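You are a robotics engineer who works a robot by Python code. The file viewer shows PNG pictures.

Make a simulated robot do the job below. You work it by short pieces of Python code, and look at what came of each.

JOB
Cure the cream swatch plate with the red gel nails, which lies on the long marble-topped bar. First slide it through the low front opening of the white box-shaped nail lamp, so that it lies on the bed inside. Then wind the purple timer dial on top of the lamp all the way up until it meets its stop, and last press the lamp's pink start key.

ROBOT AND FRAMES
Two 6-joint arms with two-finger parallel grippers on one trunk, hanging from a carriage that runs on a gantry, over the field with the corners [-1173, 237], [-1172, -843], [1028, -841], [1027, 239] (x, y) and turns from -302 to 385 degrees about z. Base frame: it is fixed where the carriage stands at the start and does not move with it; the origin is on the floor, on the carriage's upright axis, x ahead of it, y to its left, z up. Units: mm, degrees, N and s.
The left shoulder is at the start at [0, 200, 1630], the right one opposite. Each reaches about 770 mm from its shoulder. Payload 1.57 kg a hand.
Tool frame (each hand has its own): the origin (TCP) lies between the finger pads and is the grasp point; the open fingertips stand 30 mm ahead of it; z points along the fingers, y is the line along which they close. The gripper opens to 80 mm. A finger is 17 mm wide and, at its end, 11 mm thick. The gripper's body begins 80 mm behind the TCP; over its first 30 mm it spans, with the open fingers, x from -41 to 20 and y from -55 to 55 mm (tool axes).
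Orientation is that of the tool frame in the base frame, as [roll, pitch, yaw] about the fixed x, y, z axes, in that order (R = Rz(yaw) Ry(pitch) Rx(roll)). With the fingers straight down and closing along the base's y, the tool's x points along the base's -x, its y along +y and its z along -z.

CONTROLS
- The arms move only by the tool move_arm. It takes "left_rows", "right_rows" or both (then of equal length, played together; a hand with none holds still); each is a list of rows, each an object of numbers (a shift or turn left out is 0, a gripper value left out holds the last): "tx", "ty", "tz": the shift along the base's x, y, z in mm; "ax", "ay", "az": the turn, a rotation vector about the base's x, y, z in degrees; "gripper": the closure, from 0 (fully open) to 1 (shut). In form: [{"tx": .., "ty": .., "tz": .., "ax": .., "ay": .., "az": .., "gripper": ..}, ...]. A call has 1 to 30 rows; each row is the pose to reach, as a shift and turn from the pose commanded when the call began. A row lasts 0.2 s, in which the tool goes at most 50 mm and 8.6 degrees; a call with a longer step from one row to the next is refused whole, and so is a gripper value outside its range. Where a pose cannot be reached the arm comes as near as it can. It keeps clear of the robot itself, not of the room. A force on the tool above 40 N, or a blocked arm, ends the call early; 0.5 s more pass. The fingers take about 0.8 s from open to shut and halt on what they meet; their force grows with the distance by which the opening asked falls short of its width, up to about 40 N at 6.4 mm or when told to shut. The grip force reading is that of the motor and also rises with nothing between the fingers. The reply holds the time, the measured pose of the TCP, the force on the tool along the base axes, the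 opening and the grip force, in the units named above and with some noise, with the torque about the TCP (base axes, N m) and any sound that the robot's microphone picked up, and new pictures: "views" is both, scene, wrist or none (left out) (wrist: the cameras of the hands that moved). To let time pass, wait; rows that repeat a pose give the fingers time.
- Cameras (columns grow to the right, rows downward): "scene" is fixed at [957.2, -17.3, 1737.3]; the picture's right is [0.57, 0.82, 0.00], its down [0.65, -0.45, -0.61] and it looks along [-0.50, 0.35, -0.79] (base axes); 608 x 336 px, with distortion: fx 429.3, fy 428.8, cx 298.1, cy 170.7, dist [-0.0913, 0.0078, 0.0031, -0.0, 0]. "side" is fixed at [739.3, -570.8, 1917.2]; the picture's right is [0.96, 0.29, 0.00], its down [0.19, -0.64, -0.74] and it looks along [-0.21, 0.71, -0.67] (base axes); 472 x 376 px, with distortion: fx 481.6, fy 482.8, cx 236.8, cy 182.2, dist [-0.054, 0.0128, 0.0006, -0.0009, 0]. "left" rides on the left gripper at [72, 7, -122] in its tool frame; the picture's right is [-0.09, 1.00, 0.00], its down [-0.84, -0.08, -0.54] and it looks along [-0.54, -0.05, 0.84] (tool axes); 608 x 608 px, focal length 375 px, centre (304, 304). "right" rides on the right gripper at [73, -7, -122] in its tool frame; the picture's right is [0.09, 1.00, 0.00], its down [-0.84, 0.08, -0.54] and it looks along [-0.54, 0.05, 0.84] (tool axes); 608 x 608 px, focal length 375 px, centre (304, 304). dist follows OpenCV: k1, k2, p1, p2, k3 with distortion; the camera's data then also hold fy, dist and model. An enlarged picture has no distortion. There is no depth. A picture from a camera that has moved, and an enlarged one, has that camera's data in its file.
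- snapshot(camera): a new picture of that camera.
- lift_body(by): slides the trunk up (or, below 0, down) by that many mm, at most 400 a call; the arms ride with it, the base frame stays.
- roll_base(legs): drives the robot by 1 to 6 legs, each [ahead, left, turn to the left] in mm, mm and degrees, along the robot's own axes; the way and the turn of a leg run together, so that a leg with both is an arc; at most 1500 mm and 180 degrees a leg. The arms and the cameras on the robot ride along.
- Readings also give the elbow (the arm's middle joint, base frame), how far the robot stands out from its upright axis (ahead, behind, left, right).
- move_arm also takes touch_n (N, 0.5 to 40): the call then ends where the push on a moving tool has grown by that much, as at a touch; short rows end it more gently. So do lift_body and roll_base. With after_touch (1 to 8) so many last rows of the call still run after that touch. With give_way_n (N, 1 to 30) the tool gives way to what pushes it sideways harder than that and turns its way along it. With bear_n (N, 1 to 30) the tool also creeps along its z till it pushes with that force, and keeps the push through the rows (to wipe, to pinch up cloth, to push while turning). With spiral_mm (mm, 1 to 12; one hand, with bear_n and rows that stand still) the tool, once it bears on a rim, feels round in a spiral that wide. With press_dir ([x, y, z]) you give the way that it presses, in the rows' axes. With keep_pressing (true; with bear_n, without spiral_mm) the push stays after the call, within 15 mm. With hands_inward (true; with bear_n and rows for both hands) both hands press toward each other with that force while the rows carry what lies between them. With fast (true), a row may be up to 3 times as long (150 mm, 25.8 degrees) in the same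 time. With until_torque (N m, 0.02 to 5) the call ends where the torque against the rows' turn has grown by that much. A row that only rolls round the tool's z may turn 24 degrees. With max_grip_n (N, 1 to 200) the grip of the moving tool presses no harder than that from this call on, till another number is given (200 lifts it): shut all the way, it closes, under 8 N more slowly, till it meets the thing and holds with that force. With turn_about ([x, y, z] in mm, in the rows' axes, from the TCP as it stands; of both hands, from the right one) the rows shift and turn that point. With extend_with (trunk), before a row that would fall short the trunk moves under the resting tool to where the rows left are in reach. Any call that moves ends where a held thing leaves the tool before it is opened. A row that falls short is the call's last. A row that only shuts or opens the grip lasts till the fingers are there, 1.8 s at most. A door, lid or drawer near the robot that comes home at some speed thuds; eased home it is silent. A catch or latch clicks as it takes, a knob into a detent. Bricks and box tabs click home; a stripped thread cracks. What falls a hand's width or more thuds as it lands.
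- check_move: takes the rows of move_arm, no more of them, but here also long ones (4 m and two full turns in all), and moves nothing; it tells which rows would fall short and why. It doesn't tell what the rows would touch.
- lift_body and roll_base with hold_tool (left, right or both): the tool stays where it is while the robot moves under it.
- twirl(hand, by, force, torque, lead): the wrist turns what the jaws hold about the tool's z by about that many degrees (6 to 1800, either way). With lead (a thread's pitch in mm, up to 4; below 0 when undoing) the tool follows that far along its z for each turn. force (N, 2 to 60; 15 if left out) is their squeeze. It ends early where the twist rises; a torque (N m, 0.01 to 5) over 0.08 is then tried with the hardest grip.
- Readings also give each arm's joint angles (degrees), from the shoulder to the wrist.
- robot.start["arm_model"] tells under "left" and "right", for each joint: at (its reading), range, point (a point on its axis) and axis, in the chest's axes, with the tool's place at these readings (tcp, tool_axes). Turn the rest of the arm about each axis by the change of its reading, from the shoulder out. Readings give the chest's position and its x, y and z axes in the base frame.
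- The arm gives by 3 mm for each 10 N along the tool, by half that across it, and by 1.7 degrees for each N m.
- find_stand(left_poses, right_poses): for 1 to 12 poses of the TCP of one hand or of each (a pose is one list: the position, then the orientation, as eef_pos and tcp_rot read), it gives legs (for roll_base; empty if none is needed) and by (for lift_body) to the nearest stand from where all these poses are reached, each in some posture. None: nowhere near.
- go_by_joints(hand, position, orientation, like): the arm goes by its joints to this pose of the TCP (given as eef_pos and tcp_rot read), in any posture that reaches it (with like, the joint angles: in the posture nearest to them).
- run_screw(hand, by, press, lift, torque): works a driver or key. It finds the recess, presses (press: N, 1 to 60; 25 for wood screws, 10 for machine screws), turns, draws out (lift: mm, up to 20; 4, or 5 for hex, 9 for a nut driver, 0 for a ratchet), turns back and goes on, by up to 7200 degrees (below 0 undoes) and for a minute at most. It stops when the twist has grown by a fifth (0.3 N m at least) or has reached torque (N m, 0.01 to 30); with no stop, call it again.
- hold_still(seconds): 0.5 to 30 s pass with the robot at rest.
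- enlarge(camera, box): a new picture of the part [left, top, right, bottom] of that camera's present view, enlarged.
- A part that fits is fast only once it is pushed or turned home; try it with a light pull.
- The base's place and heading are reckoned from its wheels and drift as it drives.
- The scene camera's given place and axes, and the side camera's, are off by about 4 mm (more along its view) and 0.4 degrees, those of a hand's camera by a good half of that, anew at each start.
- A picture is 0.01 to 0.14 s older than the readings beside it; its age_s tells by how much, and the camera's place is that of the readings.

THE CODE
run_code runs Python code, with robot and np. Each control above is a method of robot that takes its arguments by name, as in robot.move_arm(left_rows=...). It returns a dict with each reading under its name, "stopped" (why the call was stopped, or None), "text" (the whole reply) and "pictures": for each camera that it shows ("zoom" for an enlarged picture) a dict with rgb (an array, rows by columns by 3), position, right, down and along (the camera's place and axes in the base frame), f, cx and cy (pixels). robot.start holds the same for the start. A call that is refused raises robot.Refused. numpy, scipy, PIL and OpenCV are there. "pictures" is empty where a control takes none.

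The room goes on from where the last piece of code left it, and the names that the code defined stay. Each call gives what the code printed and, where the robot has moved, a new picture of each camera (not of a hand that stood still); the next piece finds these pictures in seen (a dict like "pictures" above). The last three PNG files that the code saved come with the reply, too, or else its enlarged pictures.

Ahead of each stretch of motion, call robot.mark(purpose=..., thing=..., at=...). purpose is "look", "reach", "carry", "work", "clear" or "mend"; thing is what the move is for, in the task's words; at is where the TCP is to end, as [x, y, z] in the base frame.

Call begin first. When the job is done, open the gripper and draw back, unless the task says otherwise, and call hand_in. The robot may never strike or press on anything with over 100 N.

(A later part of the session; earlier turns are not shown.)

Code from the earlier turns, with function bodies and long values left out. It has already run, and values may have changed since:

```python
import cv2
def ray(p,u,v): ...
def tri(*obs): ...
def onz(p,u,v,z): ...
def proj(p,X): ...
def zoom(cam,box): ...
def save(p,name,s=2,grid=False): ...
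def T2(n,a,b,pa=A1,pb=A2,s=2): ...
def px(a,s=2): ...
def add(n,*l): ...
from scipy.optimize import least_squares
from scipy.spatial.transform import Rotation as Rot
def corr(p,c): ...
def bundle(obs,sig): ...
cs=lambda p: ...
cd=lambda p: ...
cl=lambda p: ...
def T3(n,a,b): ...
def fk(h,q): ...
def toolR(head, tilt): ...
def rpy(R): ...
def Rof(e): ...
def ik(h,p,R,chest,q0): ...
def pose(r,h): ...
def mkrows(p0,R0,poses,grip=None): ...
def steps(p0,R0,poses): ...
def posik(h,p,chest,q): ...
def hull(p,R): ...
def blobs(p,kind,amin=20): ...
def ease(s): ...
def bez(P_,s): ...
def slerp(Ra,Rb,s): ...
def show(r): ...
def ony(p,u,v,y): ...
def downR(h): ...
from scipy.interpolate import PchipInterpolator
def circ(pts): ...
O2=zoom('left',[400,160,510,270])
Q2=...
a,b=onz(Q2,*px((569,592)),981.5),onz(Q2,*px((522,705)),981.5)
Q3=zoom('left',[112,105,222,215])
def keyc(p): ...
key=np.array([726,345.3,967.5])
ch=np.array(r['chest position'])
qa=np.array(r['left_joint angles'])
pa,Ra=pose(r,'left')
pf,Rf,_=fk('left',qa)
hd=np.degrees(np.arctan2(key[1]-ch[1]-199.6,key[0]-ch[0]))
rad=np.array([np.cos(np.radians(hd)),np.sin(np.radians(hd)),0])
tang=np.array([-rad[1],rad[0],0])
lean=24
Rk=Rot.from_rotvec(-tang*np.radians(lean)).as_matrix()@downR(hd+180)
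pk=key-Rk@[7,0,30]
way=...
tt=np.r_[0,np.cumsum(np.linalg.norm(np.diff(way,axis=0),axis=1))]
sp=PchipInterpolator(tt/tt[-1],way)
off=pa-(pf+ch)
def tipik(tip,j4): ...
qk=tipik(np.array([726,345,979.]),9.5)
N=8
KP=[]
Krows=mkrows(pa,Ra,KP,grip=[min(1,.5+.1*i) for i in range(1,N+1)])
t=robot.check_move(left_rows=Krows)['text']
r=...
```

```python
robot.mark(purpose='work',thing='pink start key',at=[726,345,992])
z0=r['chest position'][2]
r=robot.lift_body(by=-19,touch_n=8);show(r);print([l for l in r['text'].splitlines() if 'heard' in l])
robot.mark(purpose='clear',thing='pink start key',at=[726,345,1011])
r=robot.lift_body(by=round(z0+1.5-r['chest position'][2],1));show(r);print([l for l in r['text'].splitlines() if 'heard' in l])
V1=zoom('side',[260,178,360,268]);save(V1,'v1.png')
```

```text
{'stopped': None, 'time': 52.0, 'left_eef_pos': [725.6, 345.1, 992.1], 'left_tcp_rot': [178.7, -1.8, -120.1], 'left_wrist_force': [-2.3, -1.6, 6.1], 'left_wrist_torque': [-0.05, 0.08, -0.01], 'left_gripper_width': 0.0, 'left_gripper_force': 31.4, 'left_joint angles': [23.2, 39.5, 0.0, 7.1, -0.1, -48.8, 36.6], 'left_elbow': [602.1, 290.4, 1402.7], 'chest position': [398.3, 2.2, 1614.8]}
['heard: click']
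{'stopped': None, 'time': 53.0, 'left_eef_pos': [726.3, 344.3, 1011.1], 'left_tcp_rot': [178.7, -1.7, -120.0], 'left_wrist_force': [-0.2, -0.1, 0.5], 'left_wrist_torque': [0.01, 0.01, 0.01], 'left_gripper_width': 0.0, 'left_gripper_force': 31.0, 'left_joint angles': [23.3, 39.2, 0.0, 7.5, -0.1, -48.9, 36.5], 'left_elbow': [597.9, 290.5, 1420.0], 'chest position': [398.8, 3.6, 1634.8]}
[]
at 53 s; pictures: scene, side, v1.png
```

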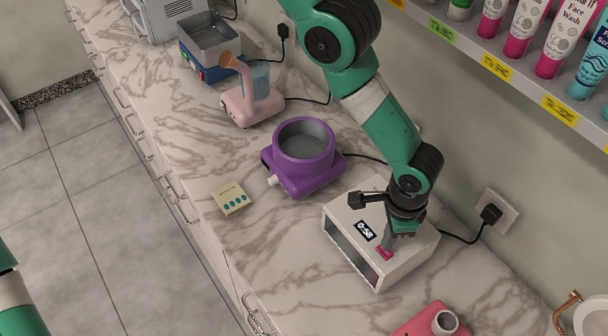

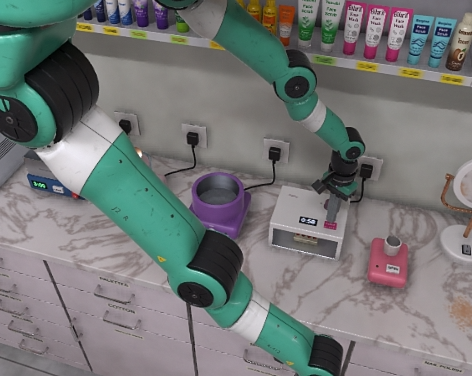

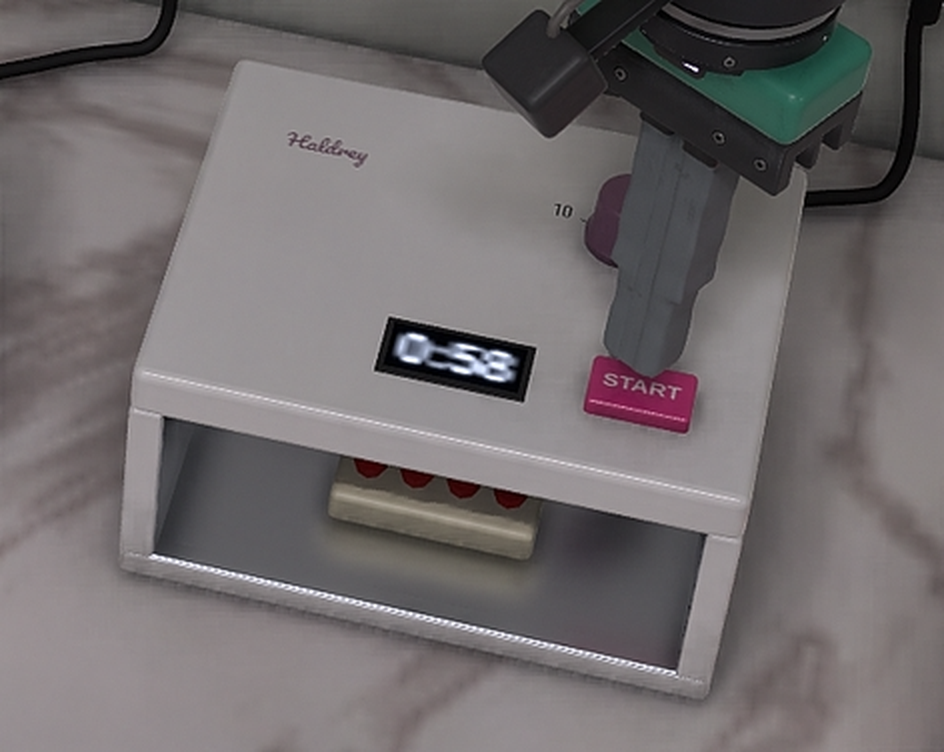

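```python
ch=np.array(r['chest position']);qa=np.array(r['left_joint angles']);pa,Ra=pose(r,'left');pf,Rf,_=fk('left',qa)
qe=qa.copy();qe[0]=-8;qe[1]+=4;qe[5]-=2
N=10;EP=[]
for i in range(1,N+1):
    s_=.3*i/N+.7*ease(i/N);q=qa+(qe-qa)*min(1,2*s_);q[0]=qa[0]+(qe[0]-qa[0])*s_
    p,R,_=fk('left',q);EP.append((p+ch,R))
rows=mkrows(pf+ch,Rf,EP,grip=[float(np.clip(1-(i-2)/6,0,1)) for i in range(1,N+1)])
t=robot.check_move(left_rows=rows)['text'];print(steps(pf+ch,Rf,EP),t,EP[-1][0])
if t.startswith('every'):
    robot.mark(purpose='clear',thing='nail lamp',at=EP[-1][0].round(0).tolist())
    r=robot.move_arm(left_rows=rows);show(r)
    save(zoom('side',[260,178,360,268]),'w1.png');save(zoom('scene',[300,168,520,300]),'w2.png');save(zoom('scene',[205,172,305,248]),'w3.png')
```

```text
(np.float64(30.547301456380797), np.float64(4.214994962330078)) every row is in reach [ 786.61971195  148.95017219 1037.03368903]
{'stopped': None, 'time': 55.5, 'left_eef_pos': [785.3, 149.7, 1034.9], 'left_tcp_rot': [179.8, 0.0, -151.1], 'left_wrist_force': [0.3, -0.1, 0.9], 'left_wrist_torque': [-0.01, -0.02, -0.02], 'left_gripper_width': 79.7, 'left_gripper_force': 0.0, 'left_joint angles': [-8.2, 42.4, 0.0, 9.1, -0.3, -51.6, 37.0], 'left_elbow': [626.0, 171.6, 1432.6], 'chest position': [398.8, 3.6, 1634.4]}
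at 55 s; pictures: scene, left, side, w1.png, w2.png, w3.png
```

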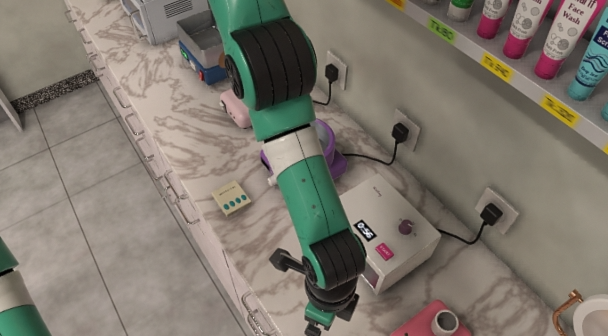

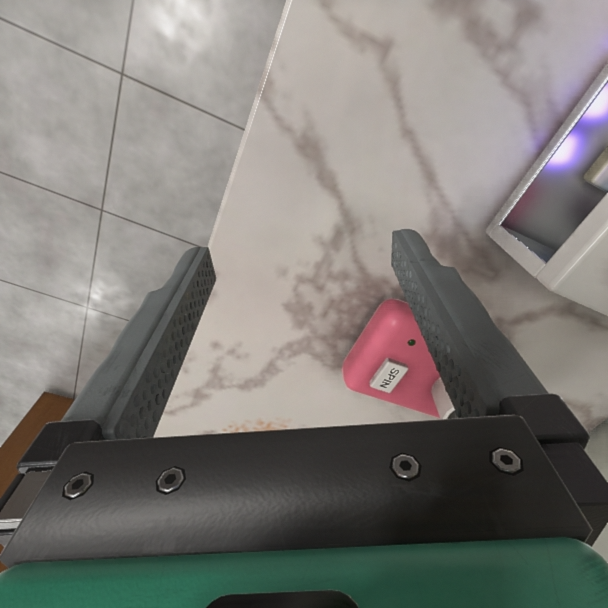

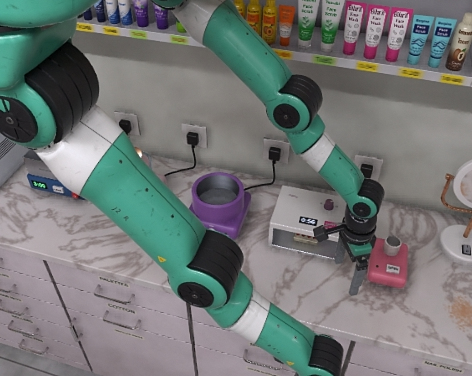

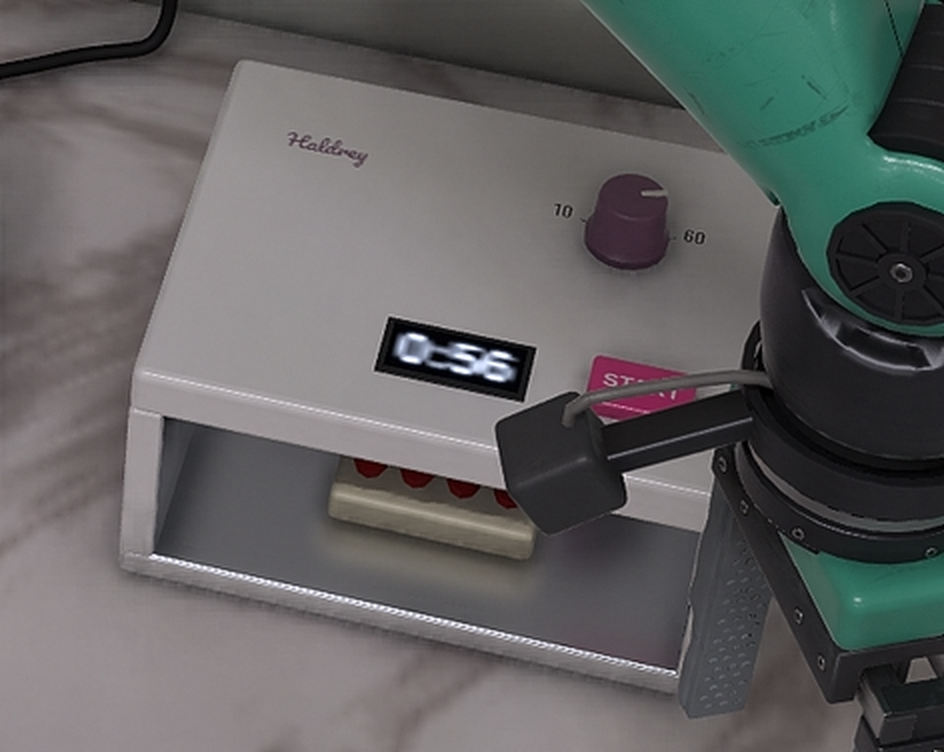

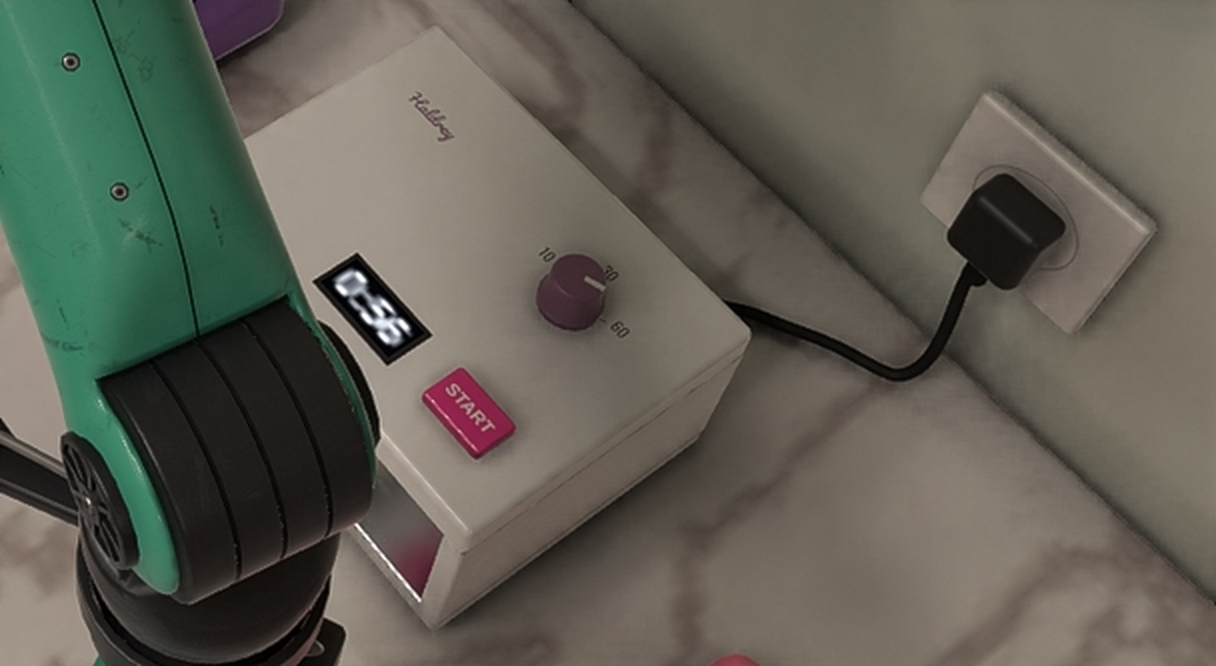

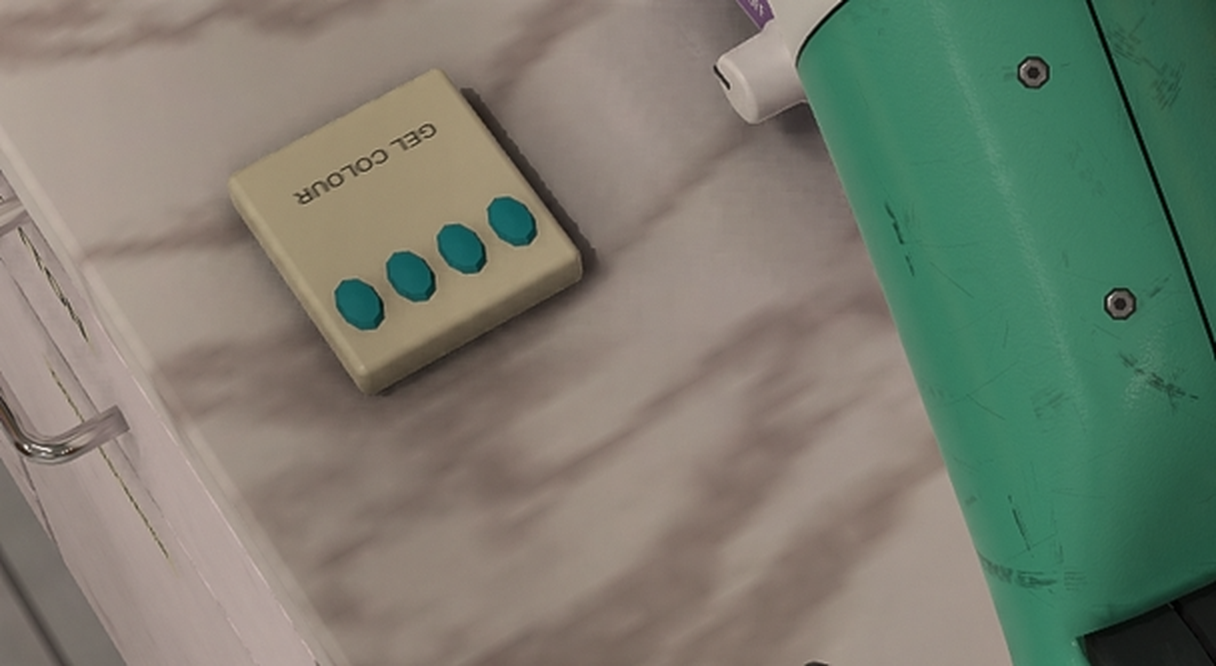

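Request:
hand_in()

```text
Handed in.
```

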